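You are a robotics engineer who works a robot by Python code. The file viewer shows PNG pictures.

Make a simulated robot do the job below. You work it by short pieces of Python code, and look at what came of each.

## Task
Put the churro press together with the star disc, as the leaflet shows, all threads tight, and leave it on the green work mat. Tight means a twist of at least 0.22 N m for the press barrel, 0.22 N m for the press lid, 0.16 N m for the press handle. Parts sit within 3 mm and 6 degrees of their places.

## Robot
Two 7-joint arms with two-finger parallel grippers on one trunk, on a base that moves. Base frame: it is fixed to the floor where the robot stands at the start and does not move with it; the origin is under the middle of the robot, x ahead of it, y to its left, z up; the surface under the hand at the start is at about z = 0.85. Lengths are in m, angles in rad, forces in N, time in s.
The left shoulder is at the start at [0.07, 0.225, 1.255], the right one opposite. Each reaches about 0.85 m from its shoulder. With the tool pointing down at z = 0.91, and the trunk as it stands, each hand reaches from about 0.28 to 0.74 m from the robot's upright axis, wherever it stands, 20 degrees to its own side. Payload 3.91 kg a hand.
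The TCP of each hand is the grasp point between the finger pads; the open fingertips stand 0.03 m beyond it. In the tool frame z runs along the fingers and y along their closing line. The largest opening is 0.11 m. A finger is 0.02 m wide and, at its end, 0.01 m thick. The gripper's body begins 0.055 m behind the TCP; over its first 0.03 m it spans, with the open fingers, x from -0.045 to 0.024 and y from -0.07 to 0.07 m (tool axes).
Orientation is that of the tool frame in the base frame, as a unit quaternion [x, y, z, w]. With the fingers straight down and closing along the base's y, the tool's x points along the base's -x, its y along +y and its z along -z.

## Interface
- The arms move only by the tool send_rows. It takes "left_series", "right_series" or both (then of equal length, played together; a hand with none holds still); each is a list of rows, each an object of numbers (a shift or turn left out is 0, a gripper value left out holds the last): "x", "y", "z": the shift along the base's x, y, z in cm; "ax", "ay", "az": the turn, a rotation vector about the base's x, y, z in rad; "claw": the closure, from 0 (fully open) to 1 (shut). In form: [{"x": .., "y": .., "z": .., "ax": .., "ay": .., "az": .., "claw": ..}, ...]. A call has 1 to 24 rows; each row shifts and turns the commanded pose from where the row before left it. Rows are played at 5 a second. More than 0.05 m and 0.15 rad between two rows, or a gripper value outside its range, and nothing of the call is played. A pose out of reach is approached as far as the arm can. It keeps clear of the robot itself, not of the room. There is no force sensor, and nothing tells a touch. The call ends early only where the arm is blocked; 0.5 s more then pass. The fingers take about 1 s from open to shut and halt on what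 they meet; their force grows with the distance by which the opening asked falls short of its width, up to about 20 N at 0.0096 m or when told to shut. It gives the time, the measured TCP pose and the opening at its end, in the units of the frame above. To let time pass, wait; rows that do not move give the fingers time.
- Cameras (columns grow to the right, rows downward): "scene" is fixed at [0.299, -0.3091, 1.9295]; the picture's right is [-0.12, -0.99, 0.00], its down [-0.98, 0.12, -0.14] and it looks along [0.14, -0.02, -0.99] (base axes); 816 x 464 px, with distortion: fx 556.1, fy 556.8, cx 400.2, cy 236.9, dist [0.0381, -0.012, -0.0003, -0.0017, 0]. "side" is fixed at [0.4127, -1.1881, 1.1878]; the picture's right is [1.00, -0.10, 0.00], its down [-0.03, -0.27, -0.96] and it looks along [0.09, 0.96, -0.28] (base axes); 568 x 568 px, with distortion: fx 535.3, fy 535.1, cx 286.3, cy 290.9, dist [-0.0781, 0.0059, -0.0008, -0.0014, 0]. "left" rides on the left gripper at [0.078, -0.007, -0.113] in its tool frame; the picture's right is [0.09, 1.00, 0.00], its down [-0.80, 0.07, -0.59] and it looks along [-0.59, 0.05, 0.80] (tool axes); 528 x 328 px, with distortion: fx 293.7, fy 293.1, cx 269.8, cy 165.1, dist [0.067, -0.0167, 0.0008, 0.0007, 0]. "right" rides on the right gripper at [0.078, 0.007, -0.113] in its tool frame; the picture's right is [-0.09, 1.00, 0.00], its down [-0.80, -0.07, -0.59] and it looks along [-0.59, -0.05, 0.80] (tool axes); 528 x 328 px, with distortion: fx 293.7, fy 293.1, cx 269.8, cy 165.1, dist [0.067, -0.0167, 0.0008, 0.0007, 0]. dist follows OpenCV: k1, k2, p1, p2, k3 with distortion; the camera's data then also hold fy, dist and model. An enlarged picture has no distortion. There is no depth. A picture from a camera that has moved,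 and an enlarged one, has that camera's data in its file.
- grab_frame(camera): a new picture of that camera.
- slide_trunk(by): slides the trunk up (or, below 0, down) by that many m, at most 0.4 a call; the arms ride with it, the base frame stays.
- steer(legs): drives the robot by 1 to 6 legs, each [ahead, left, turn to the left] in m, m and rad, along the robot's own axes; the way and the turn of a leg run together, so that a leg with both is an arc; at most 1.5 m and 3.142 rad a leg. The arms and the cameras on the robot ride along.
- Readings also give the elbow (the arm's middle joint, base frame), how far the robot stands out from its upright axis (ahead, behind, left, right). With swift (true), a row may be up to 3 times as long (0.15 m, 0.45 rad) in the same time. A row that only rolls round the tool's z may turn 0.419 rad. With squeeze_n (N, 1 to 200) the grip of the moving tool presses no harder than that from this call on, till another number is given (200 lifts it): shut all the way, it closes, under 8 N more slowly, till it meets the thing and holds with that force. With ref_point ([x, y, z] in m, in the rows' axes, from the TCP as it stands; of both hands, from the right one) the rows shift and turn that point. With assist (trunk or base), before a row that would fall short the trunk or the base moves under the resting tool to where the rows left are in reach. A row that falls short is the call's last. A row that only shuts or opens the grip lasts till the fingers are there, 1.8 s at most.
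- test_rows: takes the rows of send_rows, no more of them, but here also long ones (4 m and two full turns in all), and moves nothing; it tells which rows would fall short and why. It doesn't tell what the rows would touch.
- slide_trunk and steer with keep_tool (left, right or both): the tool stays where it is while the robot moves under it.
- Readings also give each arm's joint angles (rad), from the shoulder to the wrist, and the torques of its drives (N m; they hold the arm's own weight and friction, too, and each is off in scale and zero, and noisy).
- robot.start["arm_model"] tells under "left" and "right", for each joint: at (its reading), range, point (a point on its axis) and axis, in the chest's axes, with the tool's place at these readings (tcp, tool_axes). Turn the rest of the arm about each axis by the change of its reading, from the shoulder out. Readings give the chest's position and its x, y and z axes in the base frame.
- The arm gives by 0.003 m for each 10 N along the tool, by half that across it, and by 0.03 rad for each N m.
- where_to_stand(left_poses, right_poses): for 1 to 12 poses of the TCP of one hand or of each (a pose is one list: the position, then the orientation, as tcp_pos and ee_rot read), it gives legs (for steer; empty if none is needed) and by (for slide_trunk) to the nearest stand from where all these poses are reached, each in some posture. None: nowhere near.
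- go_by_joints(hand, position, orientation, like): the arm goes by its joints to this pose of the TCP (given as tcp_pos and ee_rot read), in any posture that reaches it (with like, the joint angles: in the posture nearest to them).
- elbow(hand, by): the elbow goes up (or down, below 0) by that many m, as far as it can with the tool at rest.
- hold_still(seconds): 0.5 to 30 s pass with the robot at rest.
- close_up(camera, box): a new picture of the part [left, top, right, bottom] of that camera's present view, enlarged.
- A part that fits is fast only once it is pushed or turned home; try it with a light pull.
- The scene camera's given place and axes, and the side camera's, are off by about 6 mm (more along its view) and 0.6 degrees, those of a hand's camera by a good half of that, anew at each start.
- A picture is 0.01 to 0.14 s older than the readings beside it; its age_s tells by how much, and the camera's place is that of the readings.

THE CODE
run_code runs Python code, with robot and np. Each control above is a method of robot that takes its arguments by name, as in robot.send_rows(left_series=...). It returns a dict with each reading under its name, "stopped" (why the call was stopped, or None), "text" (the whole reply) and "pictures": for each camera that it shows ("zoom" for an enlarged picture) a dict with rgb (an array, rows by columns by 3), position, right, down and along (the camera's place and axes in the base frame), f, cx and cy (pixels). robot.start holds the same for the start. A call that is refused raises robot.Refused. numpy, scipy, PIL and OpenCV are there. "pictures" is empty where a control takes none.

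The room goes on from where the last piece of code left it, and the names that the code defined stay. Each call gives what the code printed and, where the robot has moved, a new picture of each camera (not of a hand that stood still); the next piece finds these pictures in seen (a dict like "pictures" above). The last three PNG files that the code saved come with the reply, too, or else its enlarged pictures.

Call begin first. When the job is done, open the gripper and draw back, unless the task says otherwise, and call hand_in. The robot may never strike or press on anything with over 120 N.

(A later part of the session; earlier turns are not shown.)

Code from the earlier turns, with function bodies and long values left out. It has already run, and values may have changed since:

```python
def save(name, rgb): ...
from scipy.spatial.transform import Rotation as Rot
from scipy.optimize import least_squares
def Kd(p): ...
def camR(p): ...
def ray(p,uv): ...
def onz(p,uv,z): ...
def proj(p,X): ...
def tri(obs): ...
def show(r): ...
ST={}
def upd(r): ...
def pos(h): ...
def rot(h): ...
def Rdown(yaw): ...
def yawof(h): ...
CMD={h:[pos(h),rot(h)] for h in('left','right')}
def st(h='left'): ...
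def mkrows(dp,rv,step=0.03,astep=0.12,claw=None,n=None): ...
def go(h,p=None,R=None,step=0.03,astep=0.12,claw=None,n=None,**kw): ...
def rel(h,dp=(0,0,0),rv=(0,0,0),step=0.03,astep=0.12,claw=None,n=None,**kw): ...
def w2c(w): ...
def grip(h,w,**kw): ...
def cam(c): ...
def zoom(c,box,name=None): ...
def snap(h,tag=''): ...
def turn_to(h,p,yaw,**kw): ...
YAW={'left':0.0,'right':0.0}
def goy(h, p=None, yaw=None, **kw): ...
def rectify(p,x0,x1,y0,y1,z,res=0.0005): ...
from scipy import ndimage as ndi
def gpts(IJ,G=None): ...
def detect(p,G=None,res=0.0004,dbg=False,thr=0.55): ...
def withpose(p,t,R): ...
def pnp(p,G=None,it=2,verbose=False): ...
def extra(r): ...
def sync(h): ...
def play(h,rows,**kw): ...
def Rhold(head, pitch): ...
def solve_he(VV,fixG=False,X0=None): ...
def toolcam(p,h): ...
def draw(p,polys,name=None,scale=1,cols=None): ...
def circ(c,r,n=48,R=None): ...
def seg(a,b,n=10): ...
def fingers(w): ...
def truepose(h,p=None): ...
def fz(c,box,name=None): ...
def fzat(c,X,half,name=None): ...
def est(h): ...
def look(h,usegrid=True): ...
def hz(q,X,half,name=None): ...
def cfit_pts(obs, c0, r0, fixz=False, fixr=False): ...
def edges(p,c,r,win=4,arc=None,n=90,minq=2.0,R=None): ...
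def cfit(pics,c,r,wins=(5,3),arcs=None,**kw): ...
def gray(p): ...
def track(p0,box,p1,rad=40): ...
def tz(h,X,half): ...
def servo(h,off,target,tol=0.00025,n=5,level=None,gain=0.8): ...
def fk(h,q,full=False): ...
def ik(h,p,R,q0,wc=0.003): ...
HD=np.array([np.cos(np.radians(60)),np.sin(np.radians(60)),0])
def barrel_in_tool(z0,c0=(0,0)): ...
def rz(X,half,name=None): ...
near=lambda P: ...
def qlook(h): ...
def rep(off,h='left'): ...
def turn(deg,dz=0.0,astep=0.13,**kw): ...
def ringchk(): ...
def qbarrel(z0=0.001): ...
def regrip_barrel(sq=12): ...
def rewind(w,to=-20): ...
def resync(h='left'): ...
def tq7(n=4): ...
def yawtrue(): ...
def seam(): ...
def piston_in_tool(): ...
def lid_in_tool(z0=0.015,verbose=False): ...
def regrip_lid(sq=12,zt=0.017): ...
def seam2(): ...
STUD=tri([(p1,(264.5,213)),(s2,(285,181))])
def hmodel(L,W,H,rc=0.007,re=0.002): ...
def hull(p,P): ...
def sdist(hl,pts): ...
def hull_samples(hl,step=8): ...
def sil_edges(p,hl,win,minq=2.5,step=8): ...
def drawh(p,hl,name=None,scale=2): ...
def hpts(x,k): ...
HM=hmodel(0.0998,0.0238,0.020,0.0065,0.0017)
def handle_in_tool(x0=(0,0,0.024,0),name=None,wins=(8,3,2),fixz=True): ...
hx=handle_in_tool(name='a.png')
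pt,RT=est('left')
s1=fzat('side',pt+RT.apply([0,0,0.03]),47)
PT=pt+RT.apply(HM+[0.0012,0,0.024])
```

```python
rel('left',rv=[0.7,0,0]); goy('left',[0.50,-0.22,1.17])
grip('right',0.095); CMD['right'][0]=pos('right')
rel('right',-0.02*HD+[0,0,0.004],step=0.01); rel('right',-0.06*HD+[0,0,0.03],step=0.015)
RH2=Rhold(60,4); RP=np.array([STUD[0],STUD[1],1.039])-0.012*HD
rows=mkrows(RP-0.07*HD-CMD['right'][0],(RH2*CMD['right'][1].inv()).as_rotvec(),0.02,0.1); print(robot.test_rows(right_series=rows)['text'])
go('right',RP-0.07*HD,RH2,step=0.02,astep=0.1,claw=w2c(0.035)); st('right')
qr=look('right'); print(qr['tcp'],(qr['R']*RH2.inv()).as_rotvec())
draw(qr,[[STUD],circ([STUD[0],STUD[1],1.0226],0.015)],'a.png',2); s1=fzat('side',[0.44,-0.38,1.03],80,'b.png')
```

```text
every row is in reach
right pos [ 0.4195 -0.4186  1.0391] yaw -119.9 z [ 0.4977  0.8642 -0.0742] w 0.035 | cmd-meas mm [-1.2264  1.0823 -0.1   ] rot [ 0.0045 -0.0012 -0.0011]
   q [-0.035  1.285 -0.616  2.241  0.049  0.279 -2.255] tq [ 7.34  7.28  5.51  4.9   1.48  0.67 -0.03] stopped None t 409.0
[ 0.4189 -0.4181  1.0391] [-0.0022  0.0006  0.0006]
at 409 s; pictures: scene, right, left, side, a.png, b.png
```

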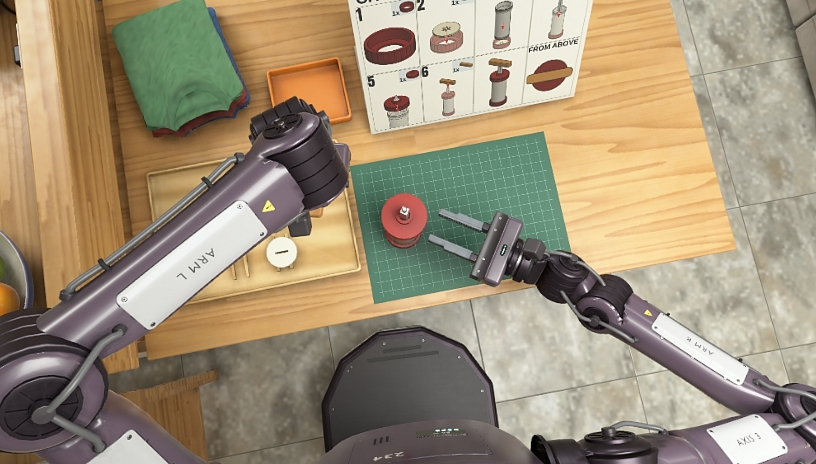

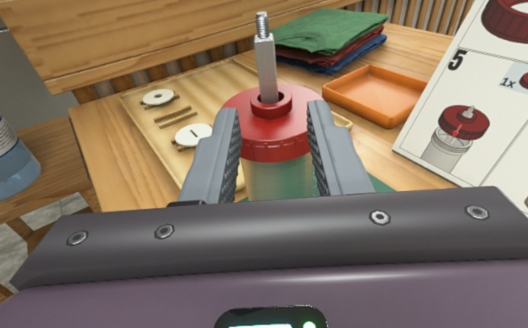

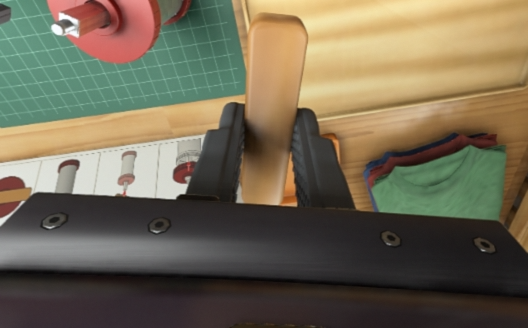

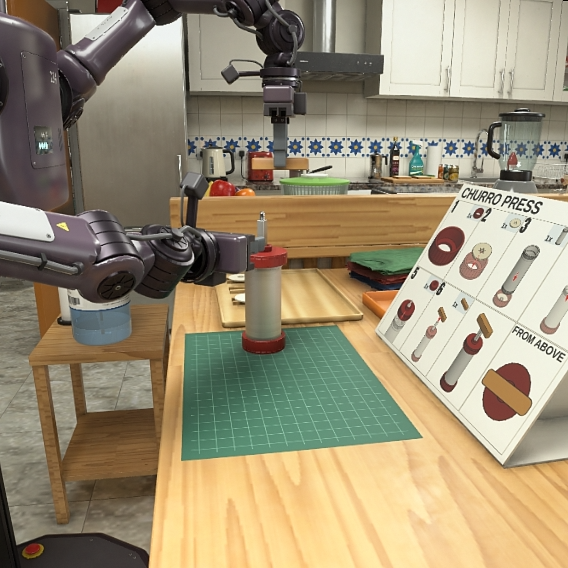

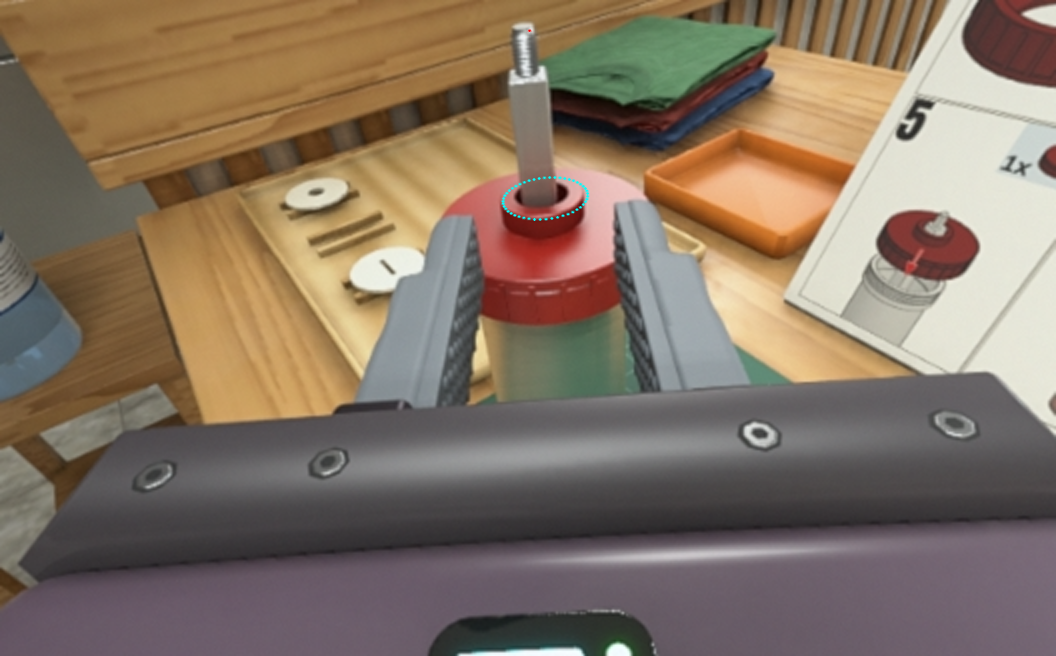

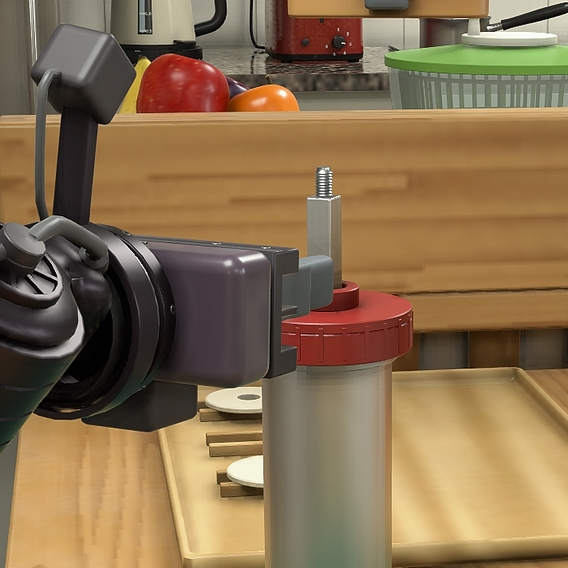

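```python
LEFTD=np.array([-HD[1],HD[0],0])
rel('right',0.07*HD+0.001*LEFTD,step=0.012); st('right')
t1=tz('right',[0.02,0,0.012],70)
draw(t1,[fingers(ST['right_width']),seg([-0.015,0,0.0135],[0.037,0,0.0095],20)],'a.png',2); s1=fzat('side',[0.46,-0.35,1.05],47,'b.png')
```

```text
right pos [ 0.4545 -0.3552  1.0384] yaw -119.9 z [ 0.4966  0.8648 -0.0735] w 0.035 | cmd-meas mm [-2.0924 -1.196   0.6   ] rot [ 0.0032 -0.0019 -0.0023]
   q [ 0.18   0.986 -0.712  2.149 -0.152  0.115 -2.334] tq [9.15 4.71 5.48 6.17 1.34 0.58 0.04] stopped None t 410.7
at 411 s; pictures: scene, right, side, a.png, b.png
```

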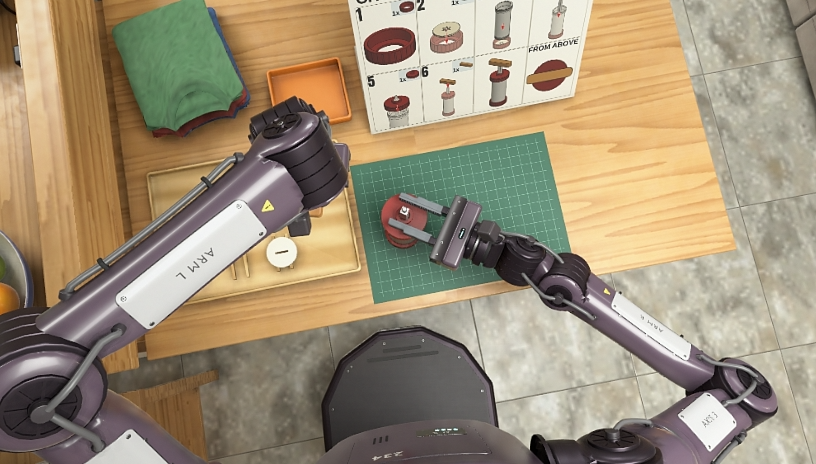

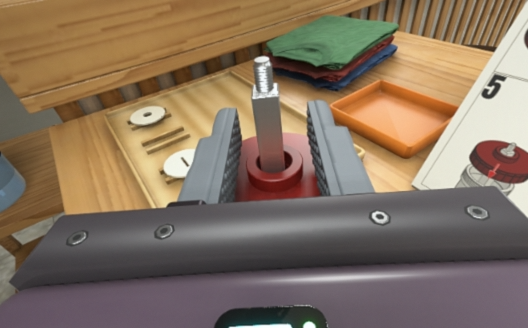

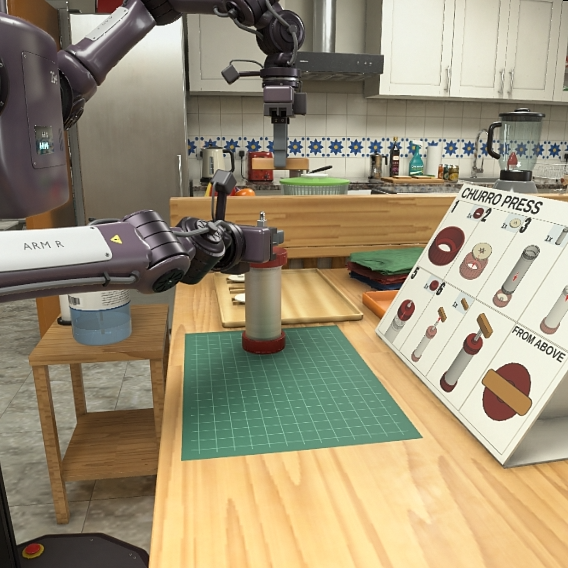

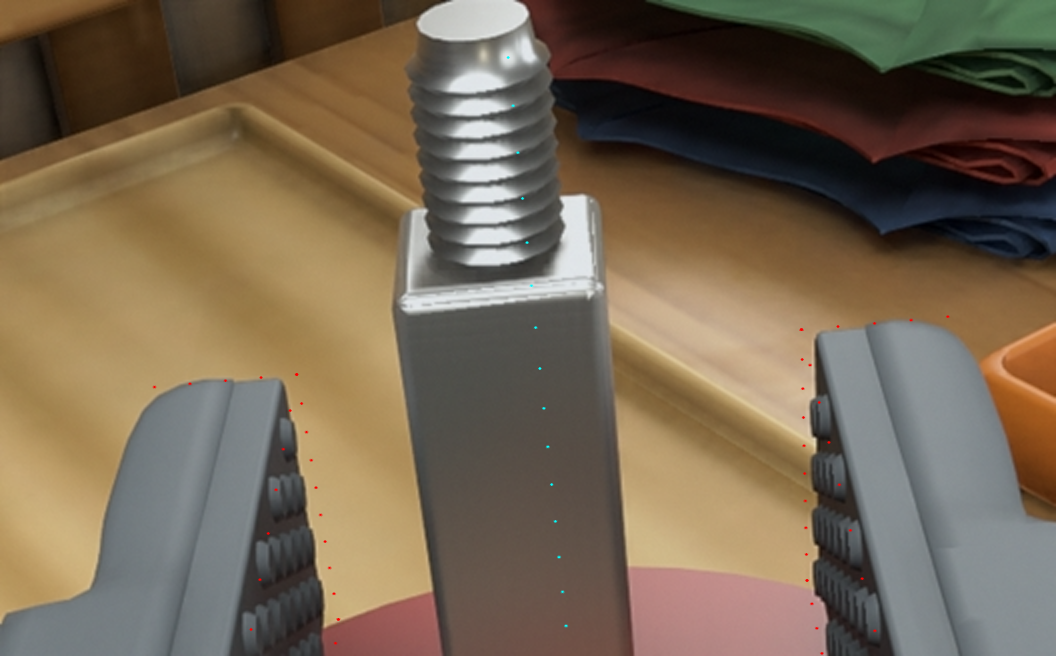

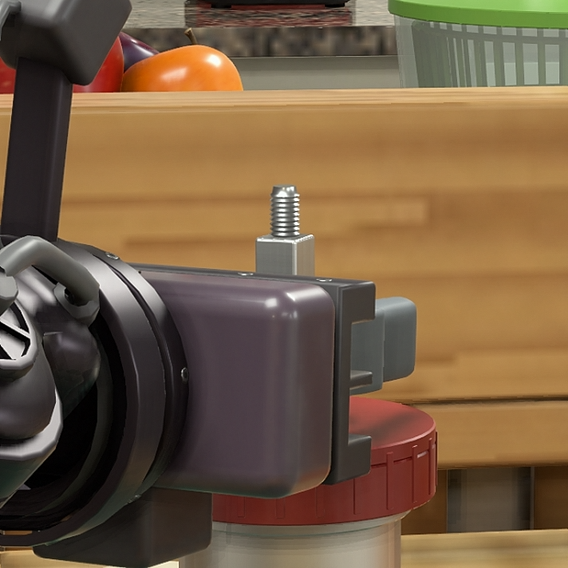

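```python
def rod_y():
    t1=tz('right',[0.02,0,0.012],70); g=ndi.gaussian_filter(np.asarray(t1['rgb']).astype(float),(2,0.7,0)); out=[]
    for xx in(0.013,0.010):
        u,v=proj(t1,[xx,0,0.011]); row=g[int(v)]; d=np.linalg.norm(row[2:]-row[:-2],axis=1)
        l=int(u-80)+d[int(u-80):int(u-25)].argmax()+1; r=int(u+25)+d[int(u+25):int(u+80)].argmax()+1
        out.append(((l+r)/2-u)/(r-l)*0.0122)
    return t1,np.mean(out),out
rel('right',0.0018*LEFTD); t1,e,o=rod_y(); print(o)
if 0.0004<abs(e)<0.002: rel('right',-e*LEFTD); t1,e,o=rod_y(); print(o)
s0=fzat('side',[0.46,-0.35,1.05],47)
if abs(e)<0.0007:
    grip('right',0.017); grip('right',0.0,squeeze_n=7.5); grip('right',0.0,squeeze_n=200); st('right')
t1=tz('right',[0.025,0,0.012],70)
draw(t1,[seg([-0.015,0,0.0135],[0.037,0,0.0095],20)],'a.png',2); s1=fzat('side',[0.46,-0.35,1.05],47,'b.png')
print(track(s0,(255,180,318,260),s1),track(s0,(400,410,445,520),s1))
```

```text
[np.float64(-0.00029552889531961866), np.float64(-0.0003181547028255079)]
right pos [ 0.4524 -0.3567  1.0382] yaw -119.9 z [ 0.4966  0.8648 -0.0735] w 0.0115 | cmd-meas mm [-1.5512  1.204   0.8   ] rot [ 0.0032 -0.0019 -0.0023]
   q [ 0.178  0.986 -0.712  2.152 -0.15   0.113 -2.335] tq [9.56 4.42 6.18 6.26 1.51 0.71 0.03] stopped None t 413.3
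(array([-1.261 , -0.2613]), np.float32(0.93320525)) (array([-0.0003, -0.0382]), np.float32(0.9703303))
at 413 s; pictures: scene, right, side, a.png, b.png
```

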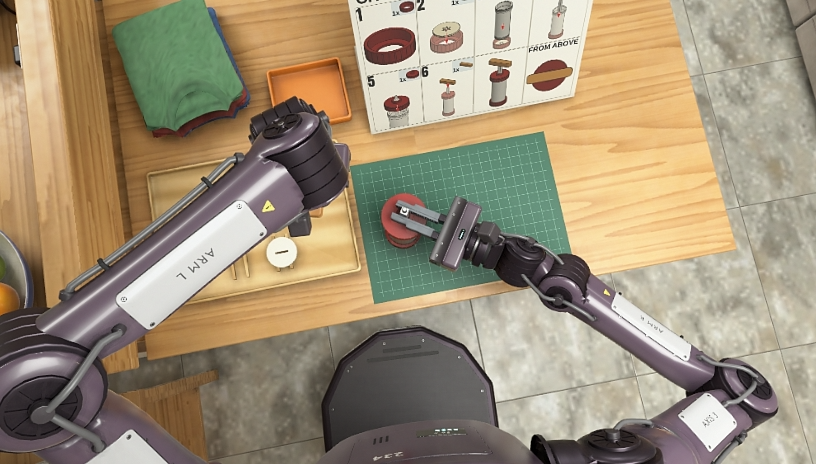

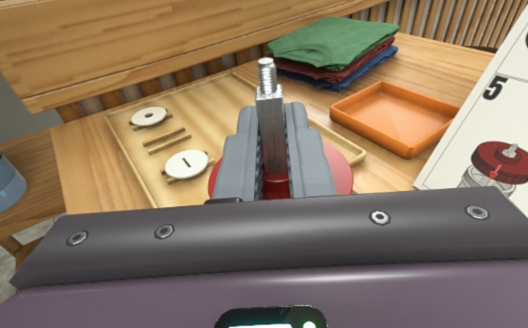

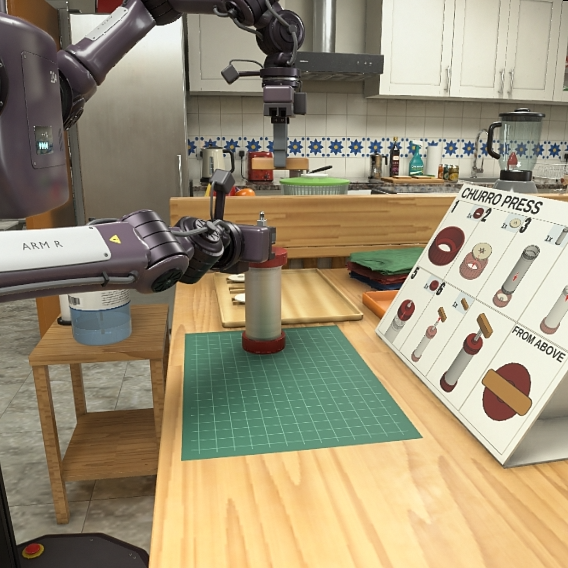

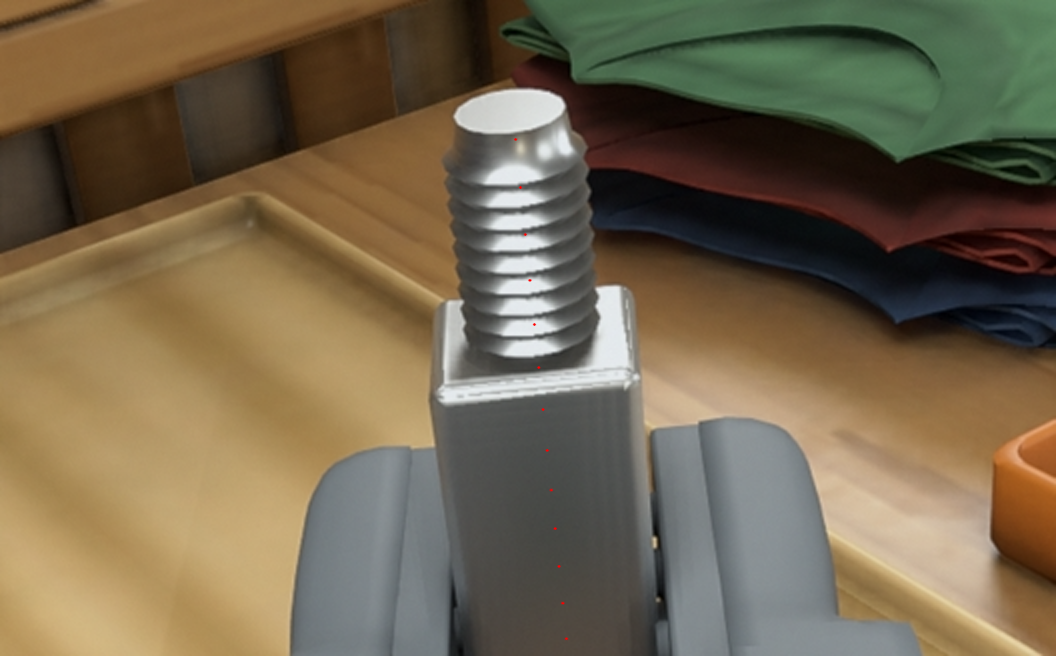

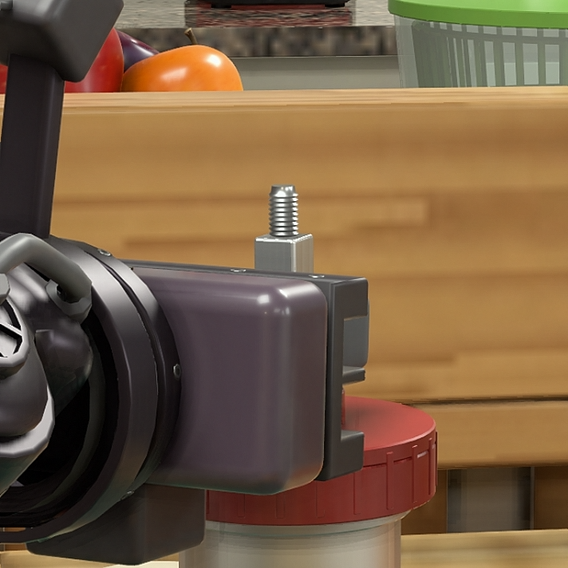

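```python
STUD=STUD+[-0.0003,0.0002,0]
qr=look('right',False); r1=hz(qr,STUD,47); s1=fzat('side',[0.46,-0.35,1.08],47)
def topfit(p,c):
    o=edges(p,c,0.003,win=10,n=40,minq=6); return o
# pin the right camera so that the stud's top projects where it is seen
g=gray(r1); u,v=proj(r1,STUD); m=(g>235); lab,nl=ndi.label(ndi.binary_opening(m,iterations=3)); 
cs=ndi.center_of_mass(m,lab,range(1,nl+1)); ar=ndi.sum(m,lab,range(1,nl+1)); print((u,v),[(np.round(c[::-1],1),a) for c,a in zip(cs,ar)])
save('c.png',r1['rgb'])
HB=np.array([0.0010,0,0.034])
goy('left',[STUD[0],STUD[1],1.15],-30,step=0.02)
ql=rep(HB); resync()
ql=servo('left',HB,STUD+[0,0,0.008],tol=0.0004,n=4); hx=handle_in_tool()
r2=hz(qr,STUD+[0,0,0.01],135); s2=fzat('side',[0.46,-0.35,1.08],47)
PT=ql['tcp']+ql['R'].apply(HM+[0.001,0,0.024]); drawh(r2,hull(r2,PT),'a.png'); drawh(s2,hull(s2,PT),'b.png');
```

```text
(np.float64(267.36799756518104), np.float64(166.3037488625938)) [(array([253.4, 163.8]), np.float64(1433.0)), (array([284.8, 188.3]), np.float64(110.0)), (array([271.3, 193.3]), np.float64(70.0)), (array([246.9, 211.6]), np.float64(423.0)), (array([246.3, 230.7]), np.float64(236.0)), (array([248.9, 247. ]), np.float64(252.0)), (array([250.7, 263.1]), np.float64(266.0)), (array([252.4, 279.3]), np.float64(256.0)), (array([254.3, 294.9]), np.float64(268.0)), (array([319.6, 311.6]), np.float64(507.0)), (array([256.2, 310.8]), np.float64(269.0))]
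cmd z 1.1500 true-cmd z -0.67 pt [ 0.4576 -0.3446  1.1153] axis [ 0.0048 -0.0021] yaw -29.9 True tq [13.96  7.6  -5.28  0.06] w 0.0235
grid (35, 35) true-est [-0.16    0.0487  0.5892] rot [-0.1593 -2.6848  0.7596]
  err mm [  1.55    -1.6799 -31.2026] axis [ 0.0056 -0.002 ] True
grid (29, 29) true-est [-0.9514  0.4434  0.248 ] rot [ 1.8232 -2.9076  1.3303]
  err mm [ 0.4595 -0.0508  0.039 ] axis [ 0.0058 -0.0001] True
grid (32, 32) true-est [-0.7913  0.482   0.1402] rot [ 0.2548 -3.2741  1.8082]
  err mm [ 0.2529 -0.0163  0.0322] axis [ 0.0062 -0.0016] True
handle in tool [ 1.2948 -0.1313 23.3676  3.8437] 75 0.23296400290635688
at 416 s; pictures: scene, left, side, c.png, a.png, b.png
```

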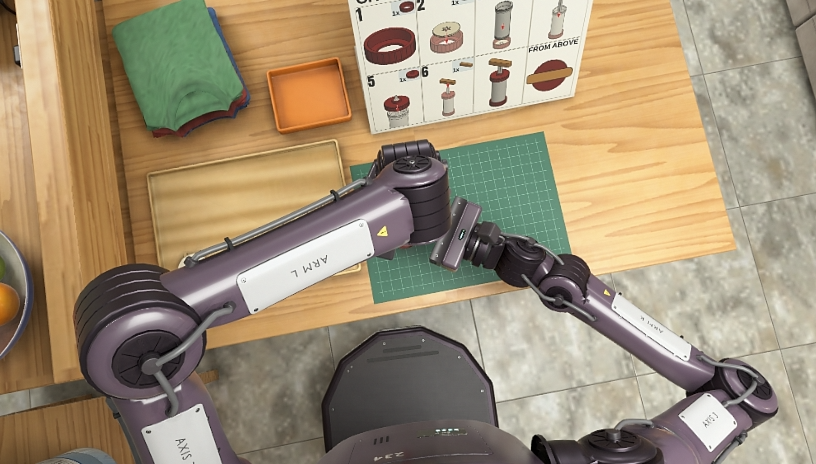

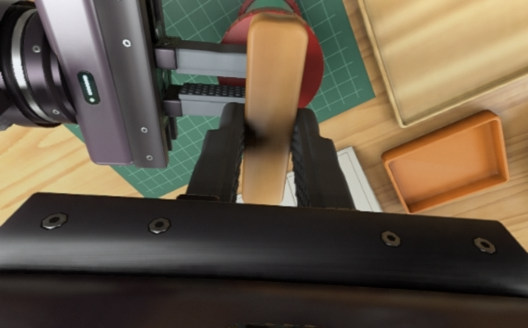

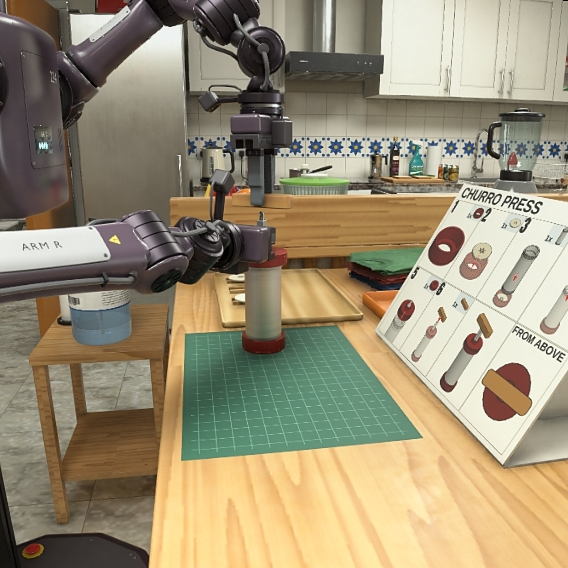

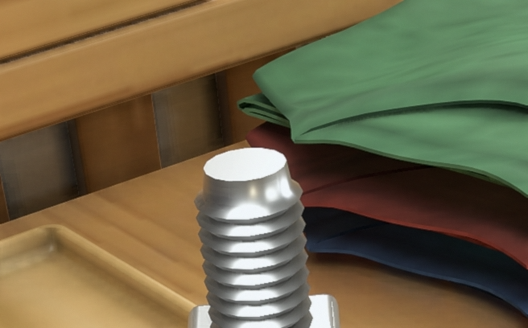

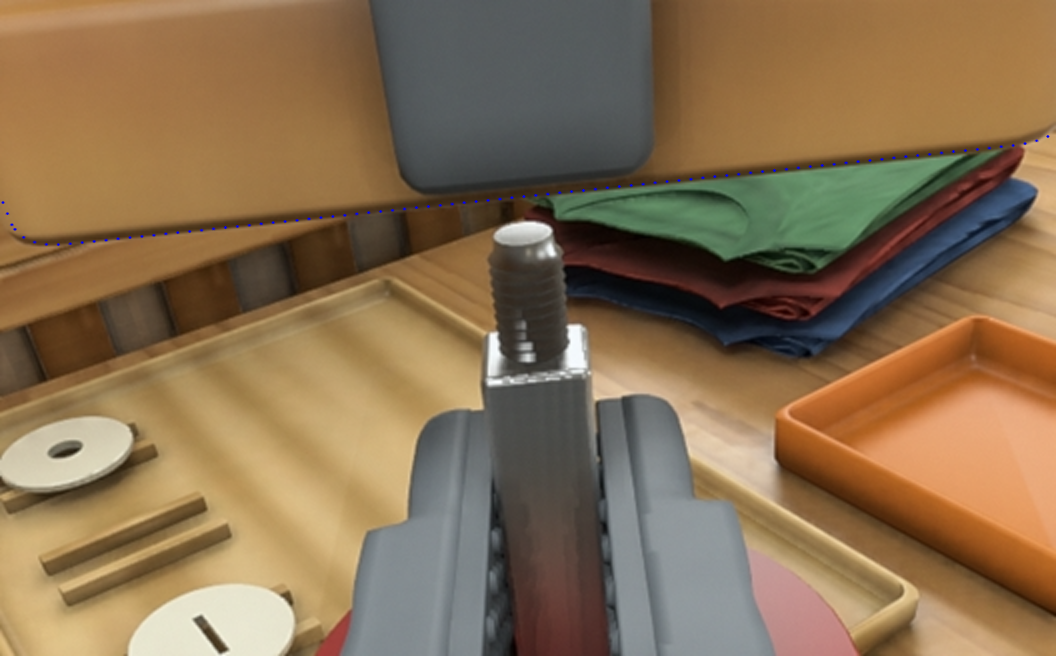

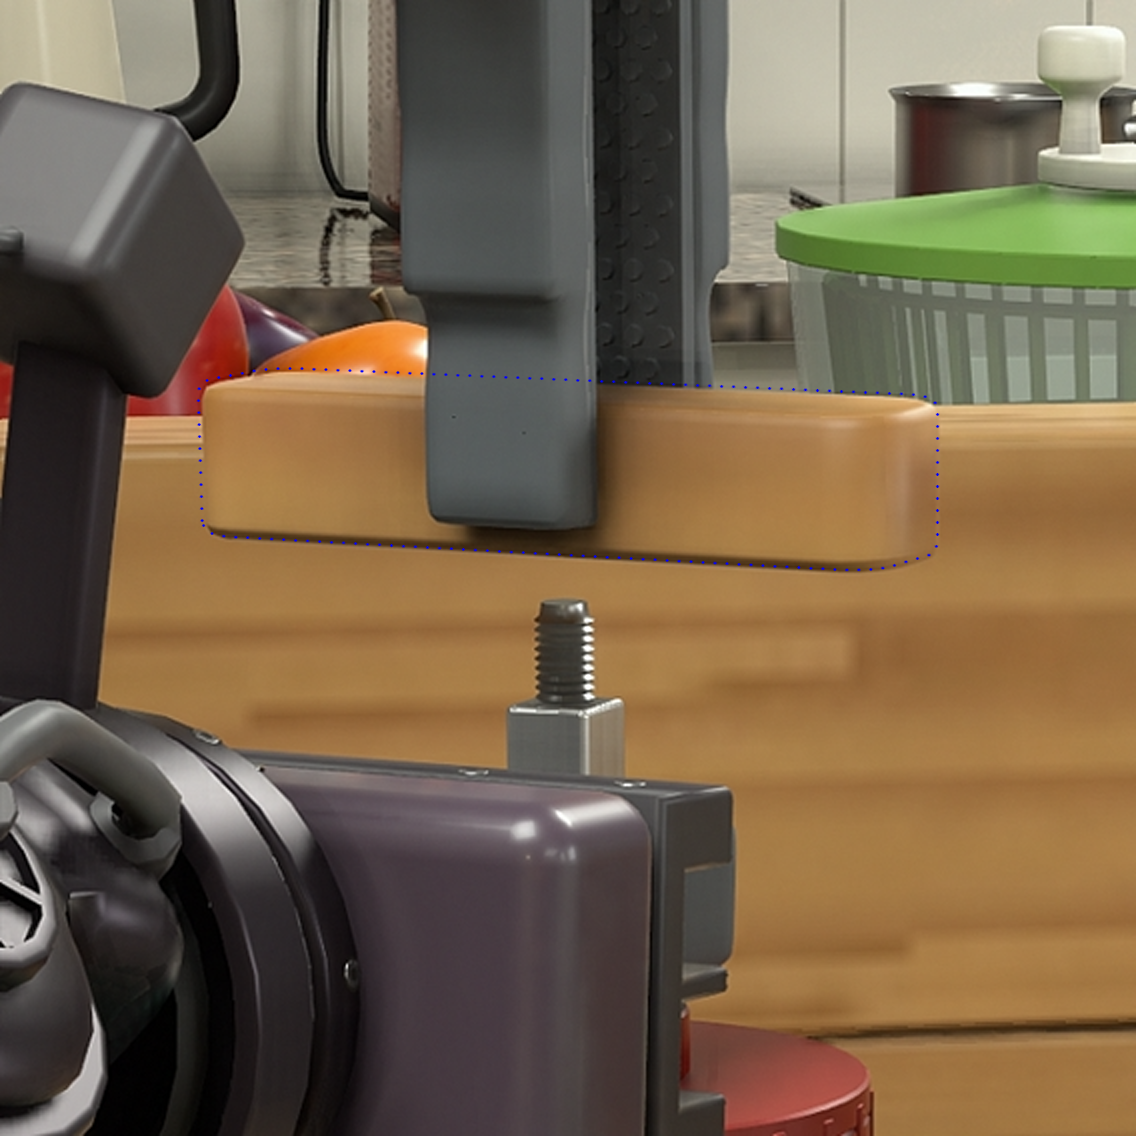

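```python
v=ray(r1,(245.3,164.0))[0]; dist=np.linalg.norm(STUD-qr['position']); qr2=withpose(qr,STUD-v*dist,Rot.from_matrix(camR(qr))); print((qr2['position']-qr['position'])*1e3)
su=proj(s2,STUD); print('stud in side',su,(np.array([564,602])+0.5)/2-0.5)
def handle_world(ql,names=None):
    r2=hz(qr2,STUD+[0,0,0.01],165); s2=fzat('side',[0.46,-0.35,1.08],47)
    R=ql['R']; x=np.r_[ql['tcp']+R.apply([0.001,0,0.024]),0,0]
    pts=lambda x:x[:3]+(R*Rot.from_rotvec([0,x[3],x[4]])).apply(HM)
    for w in(7,3,2):
        os=[sil_edges(p,hull(p,pts(x)),w,step=4,minq=2) for p in(r2,s2)]
        cs=proj(s2,x[:3]); os[1]=os[1][(np.abs(os[1][:,0]-cs[0])>80)]
        cr=proj(r2,x[:3]); os[0]=os[0][(np.abs(os[0][:,0]-cr[0])>70)]
        f=lambda y:np.r_[np.concatenate([sdist(hull(p,pts(y)),o) for p,o in zip((r2,s2),os)]),y[3:]*50]
        s=least_squares(f,x,x_scale=0.001,loss='cauchy',f_scale=0.6); x=s.x
    hb=x[:3]+(R*Rot.from_rotvec([0,x[3],x[4]])).apply([0,0,0.01])
    print('hole - stud mm',(hb-STUD)*1e3,'pitch,yaw',x[3:],np.median(np.abs(s.fun)),'by left cam',(ql['tcp']+R.apply(HB)-STUD)*1e3)
    if names: drawh(r2,hull(r2,pts(x)),names[0]); drawh(s2,hull(s2,pts(x)),names[1])
    return hb
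hb=handle_world(ql,('a.png','b.png'))
```

```text
[ 1.3324 -0.8468 -0.2957]
stud in side [283.2345 302.1103] [281.75 300.75]
hole - stud mm [ 0.1327 -0.8999  7.7107] pitch,yaw [-0.0024  0.019 ] 0.30973301161562006 by left cam [-0.2529  0.0163  7.9678]
at 416 s; pictures: a.png, b.png
```

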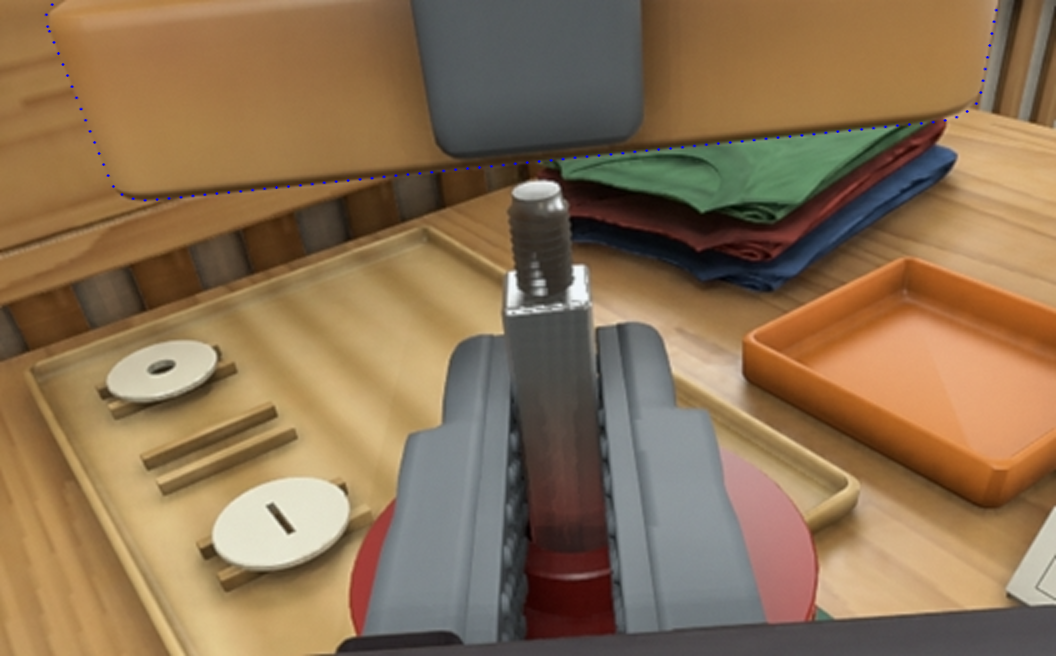

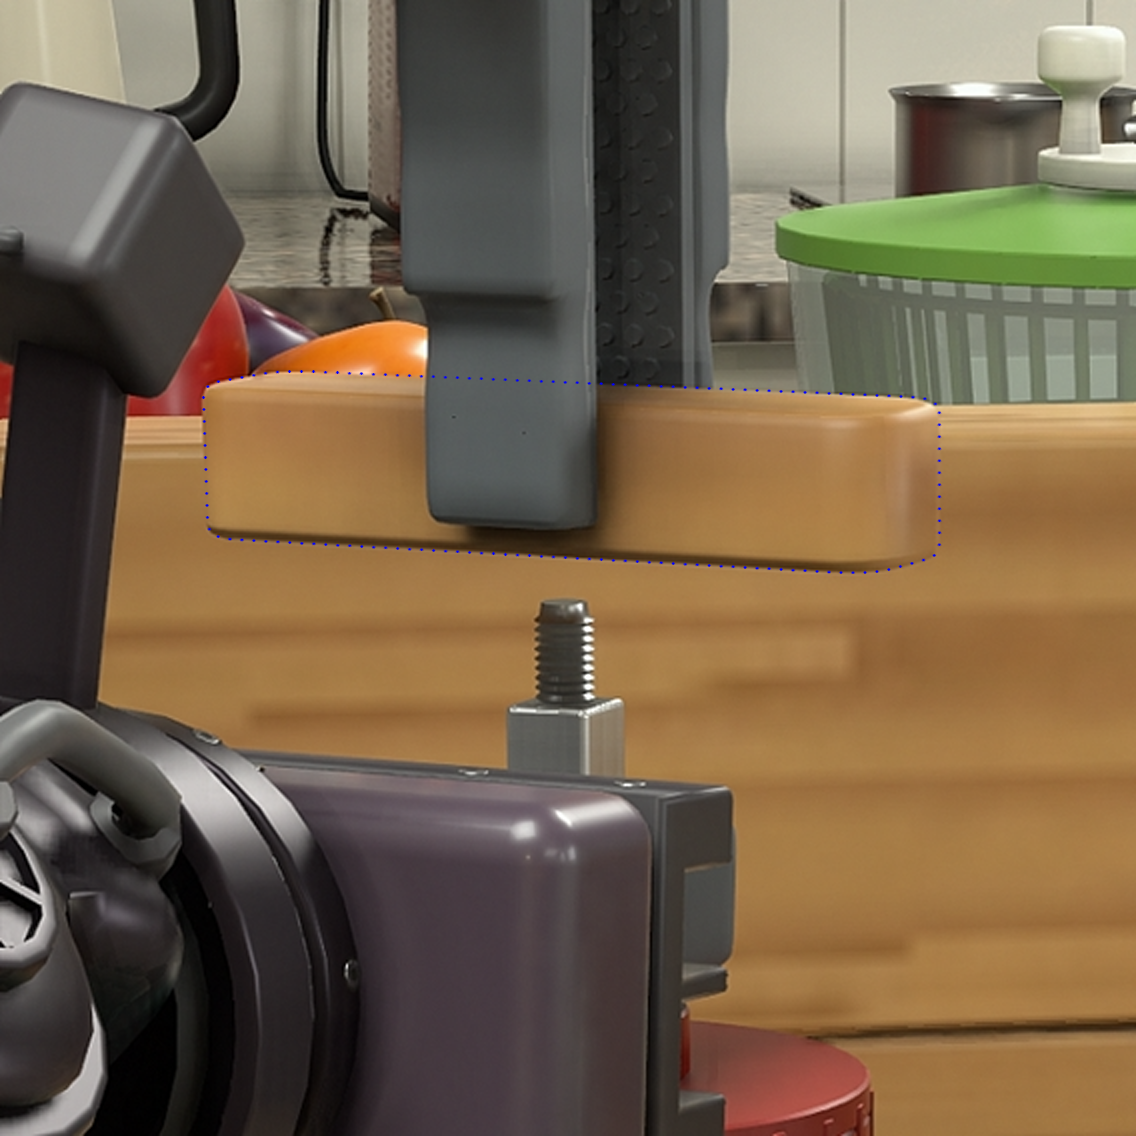

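```python
rel('left',[-0.0001,0.0003,-0.006],[0.001,0.004,0],n=2); ql=rep(HB); z0=ql['tcp'][2]-CMD['left'][0][2]
hb=handle_world(ql)
for k in range(9):
    rel('left',[0,0,-0.0015]); ql=rep(HB)
    if ql['grid'] and ql['tcp'][2]-CMD['left'][0][2]-z0>0.0012: print('blocked'); break
hb=handle_world(ql,('a.png','b.png'))
```

```text
cmd z 1.1122 true-cmd z 0.13 pt [ 0.4585 -0.3467  1.0783] axis [0.0003 0.0001] yaw -29.9 True tq [14.99  5.9  -5.02  0.03] w 0.0235
hole - stud mm [0.2973 1.2    1.8041] pitch,yaw [-0.0002  0.0141] 0.24817699253847536 by left cam [-0.4659 -0.3831  2.2418]
cmd z 1.1107 true-cmd z 0.34 pt [ 0.4584 -0.3466  1.077 ] axis [-0.0032  0.0005] yaw -29.9 True tq [14.43  6.24 -5.18 -0.01] w 0.0235
cmd z 1.1092 true-cmd z 1.30 pt [ 0.4582 -0.3463  1.0765] axis [-0.0032  0.0009] yaw -29.9 True tq [13.4   6.09 -3.66  0.04] w 0.0235
cmd z 1.1077 true-cmd z 0.09 pt [ 0.4584 -0.3462  1.0738] axis [-0.0044  0.0013] yaw -29.9 True tq [15.63  7.03 -5.13 -0.04] w 0.0235
cmd z 1.1062 true-cmd z 0.30 pt [ 0.4586 -0.3461  1.0725] axis [-0.0041  0.0018] yaw -29.9 True tq [14.57  5.93 -5.5   0.  ] w 0.0235
cmd z 1.1047 true-cmd z -0.12 pt [ 0.4585 -0.3462  1.0705] axis [0.0024 0.0047] yaw -29.9 True tq [15.09  5.92 -5.71  0.01] w 0.0236
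cmd z 1.1032 true-cmd z 0.41 pt [ 0.458  -0.346   1.0696] axis [0.0036 0.0053] yaw -29.9 True tq [14.33  5.66 -5.01  0.02] w 0.0236
cmd z 1.1017 true-cmd z 1.51 pt [ 0.4578 -0.3462  1.0692] axis [0.0042 0.0059] yaw -29.8 True tq [12.69  4.21 -4.77  0.05] w 0.0235
blocked
hole - stud mm [-0.6712  0.058  -7.3576] pitch,yaw [-0.001   0.0155] 0.4333928156909579 by left cam [-1.1767  0.1111 -6.8841]
at 421 s; pictures: scene, left, side, a.png, b.png
```

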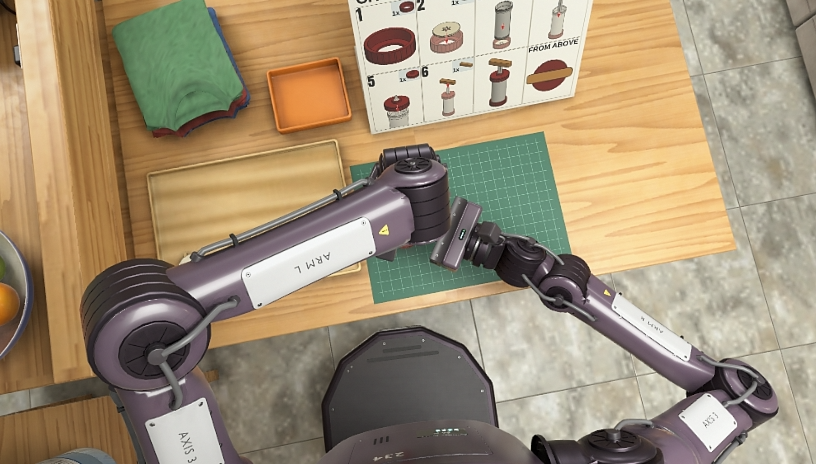

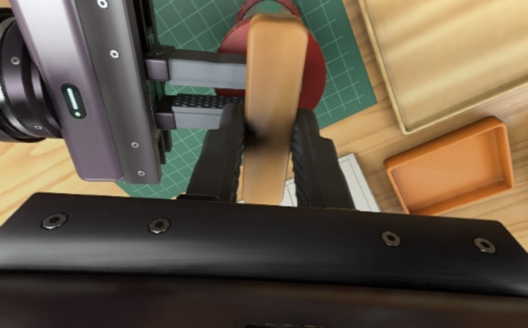

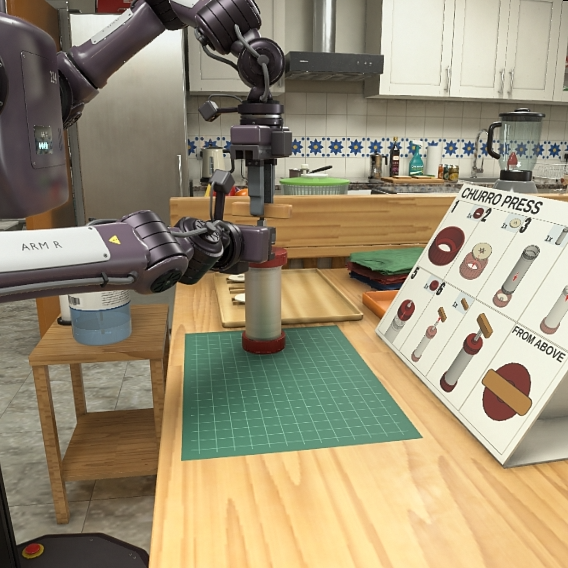

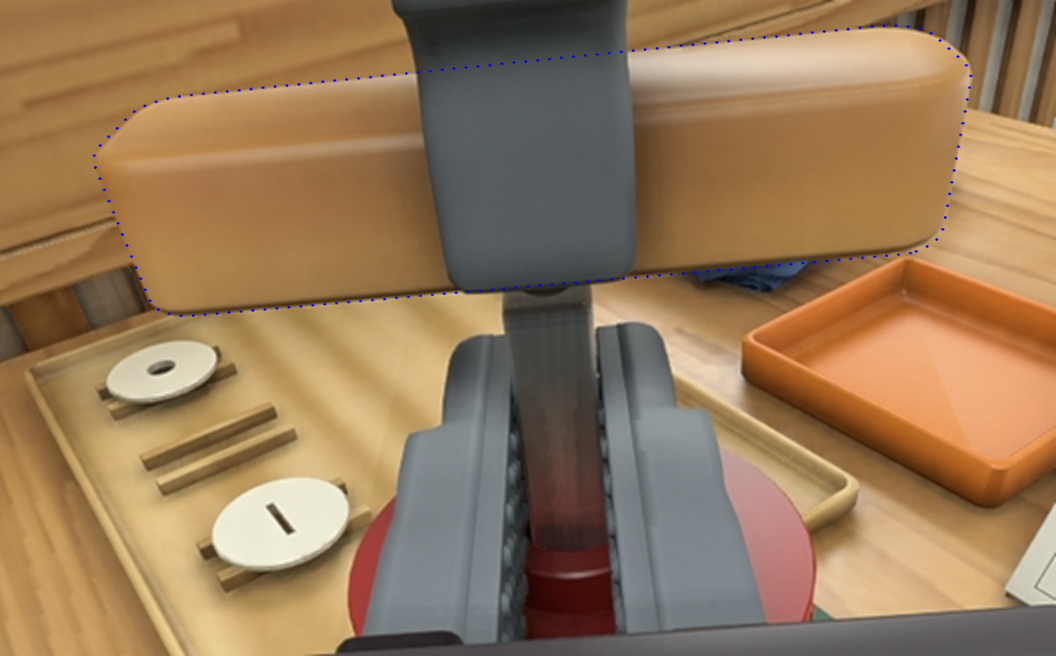

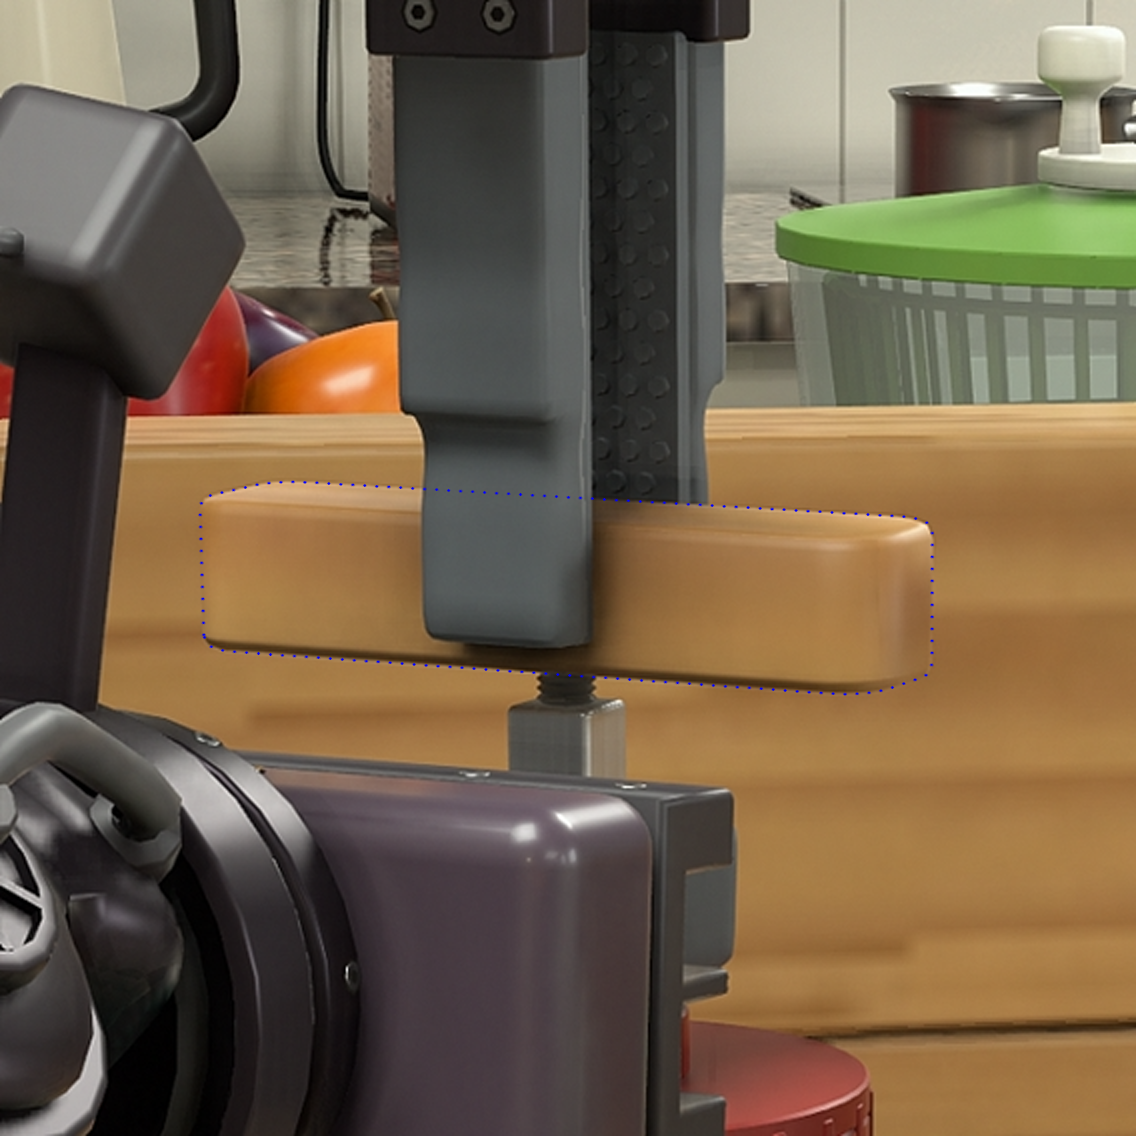

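```python
def turnh(deg,dz=0.0,astep=0.13):
    off=rot('left').apply([HB[0],HB[1],0]); Rz=Rot.from_euler('z',deg,degrees=True)
    n=max(1,int(np.ceil(abs(np.radians(deg))/astep))); rows=[]
    for i in range(n):
        a=Rot.from_euler('z',deg*i/n,degrees=True).apply(off); b=Rot.from_euler('z',deg*(i+1)/n,degrees=True).apply(off); d=a-b
        rows.append(dict(x=float(d[0]*100),y=float(d[1]*100),z=float(dz*100/n),az=float(np.radians(deg)/n)))
    r=play('left',rows); YAW['left']+=deg; return r
print(robot.test_rows(left_series=mkrows(np.array([0,0,-0.002]),np.array([0,0,np.radians(-300)]),n=24))['text'])
rel('left',[0.0004,0,-0.0003])
for k in range(7):
    turnh(-43,-0.0015*43/360*(k>0)); ql=rep(HB)
    if ST['left_joint torques'][6]<-0.2: break
st('right'); s2=fzat('side',[0.46,-0.35,1.07],47,'b.png'); r2=hz(qr2,STUD,165,'a.png')
```

```text
every row is in reach
cmd z 1.1014 true-cmd z 1.79 pt [ 0.4588 -0.3464  1.0692] axis [-0.0009  0.0055] yaw -72.6 True tq [12.8   6.82 -5.3  -0.02] w 0.0235
cmd z 1.1012 true-cmd z 1.78 pt [ 0.4593 -0.3464  1.069 ] axis [-0.0015  0.003 ] yaw -115.1 True tq [12.72  7.78 -4.78 -0.04] w 0.0236
cmd z 1.1010 true-cmd z 1.67 pt [ 0.4595 -0.3465  1.0687] axis [-0.0027  0.0044] yaw -158.7 True tq [12.86  6.65 -5.63  0.07] w 0.0235
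cmd z 1.1008 true-cmd z 1.82 pt [ 0.4595 -0.3469  1.0686] axis [-0.0041  0.0046] yaw 158.0 True tq [12.47  6.52 -5.28  0.12] w 0.0235
cmd z 1.1006 true-cmd z 0.68 pt [ 0.4594 -0.3465  1.0673] axis [0.0008 0.0017] yaw 115.0 False tq [12.2   7.85 -5.28  0.04] w 0.0235
cmd z 1.1005 true-cmd z 1.81 pt [ 0.4582 -0.3466  1.0683] axis [-0.002   0.0036] yaw 72.3 True tq [12.92  8.67 -6.29  0.01] w 0.0235
cmd z 1.1003 true-cmd z 1.87 pt [ 0.4582 -0.346   1.0681] axis [-0.0023  0.004 ] yaw 29.4 True tq [13.21  7.69 -7.02  0.03] w 0.0235
right pos [ 0.4523 -0.3567  1.0387] yaw -120.0 z [ 0.4984  0.864  -0.0715] w 0.0115 | cmd-meas mm [-1.4512  1.204   0.3   ] rot [ 0.0013 -0.0013 -0.0004]
   q [ 0.176  0.984 -0.714  2.15  -0.147  0.113 -2.335] tq [ 8.49  4.27  4.39  6.47  0.61  0.69 -0.03] stopped None t 432.5
at 432 s; pictures: scene, left, side, b.png, a.png
```

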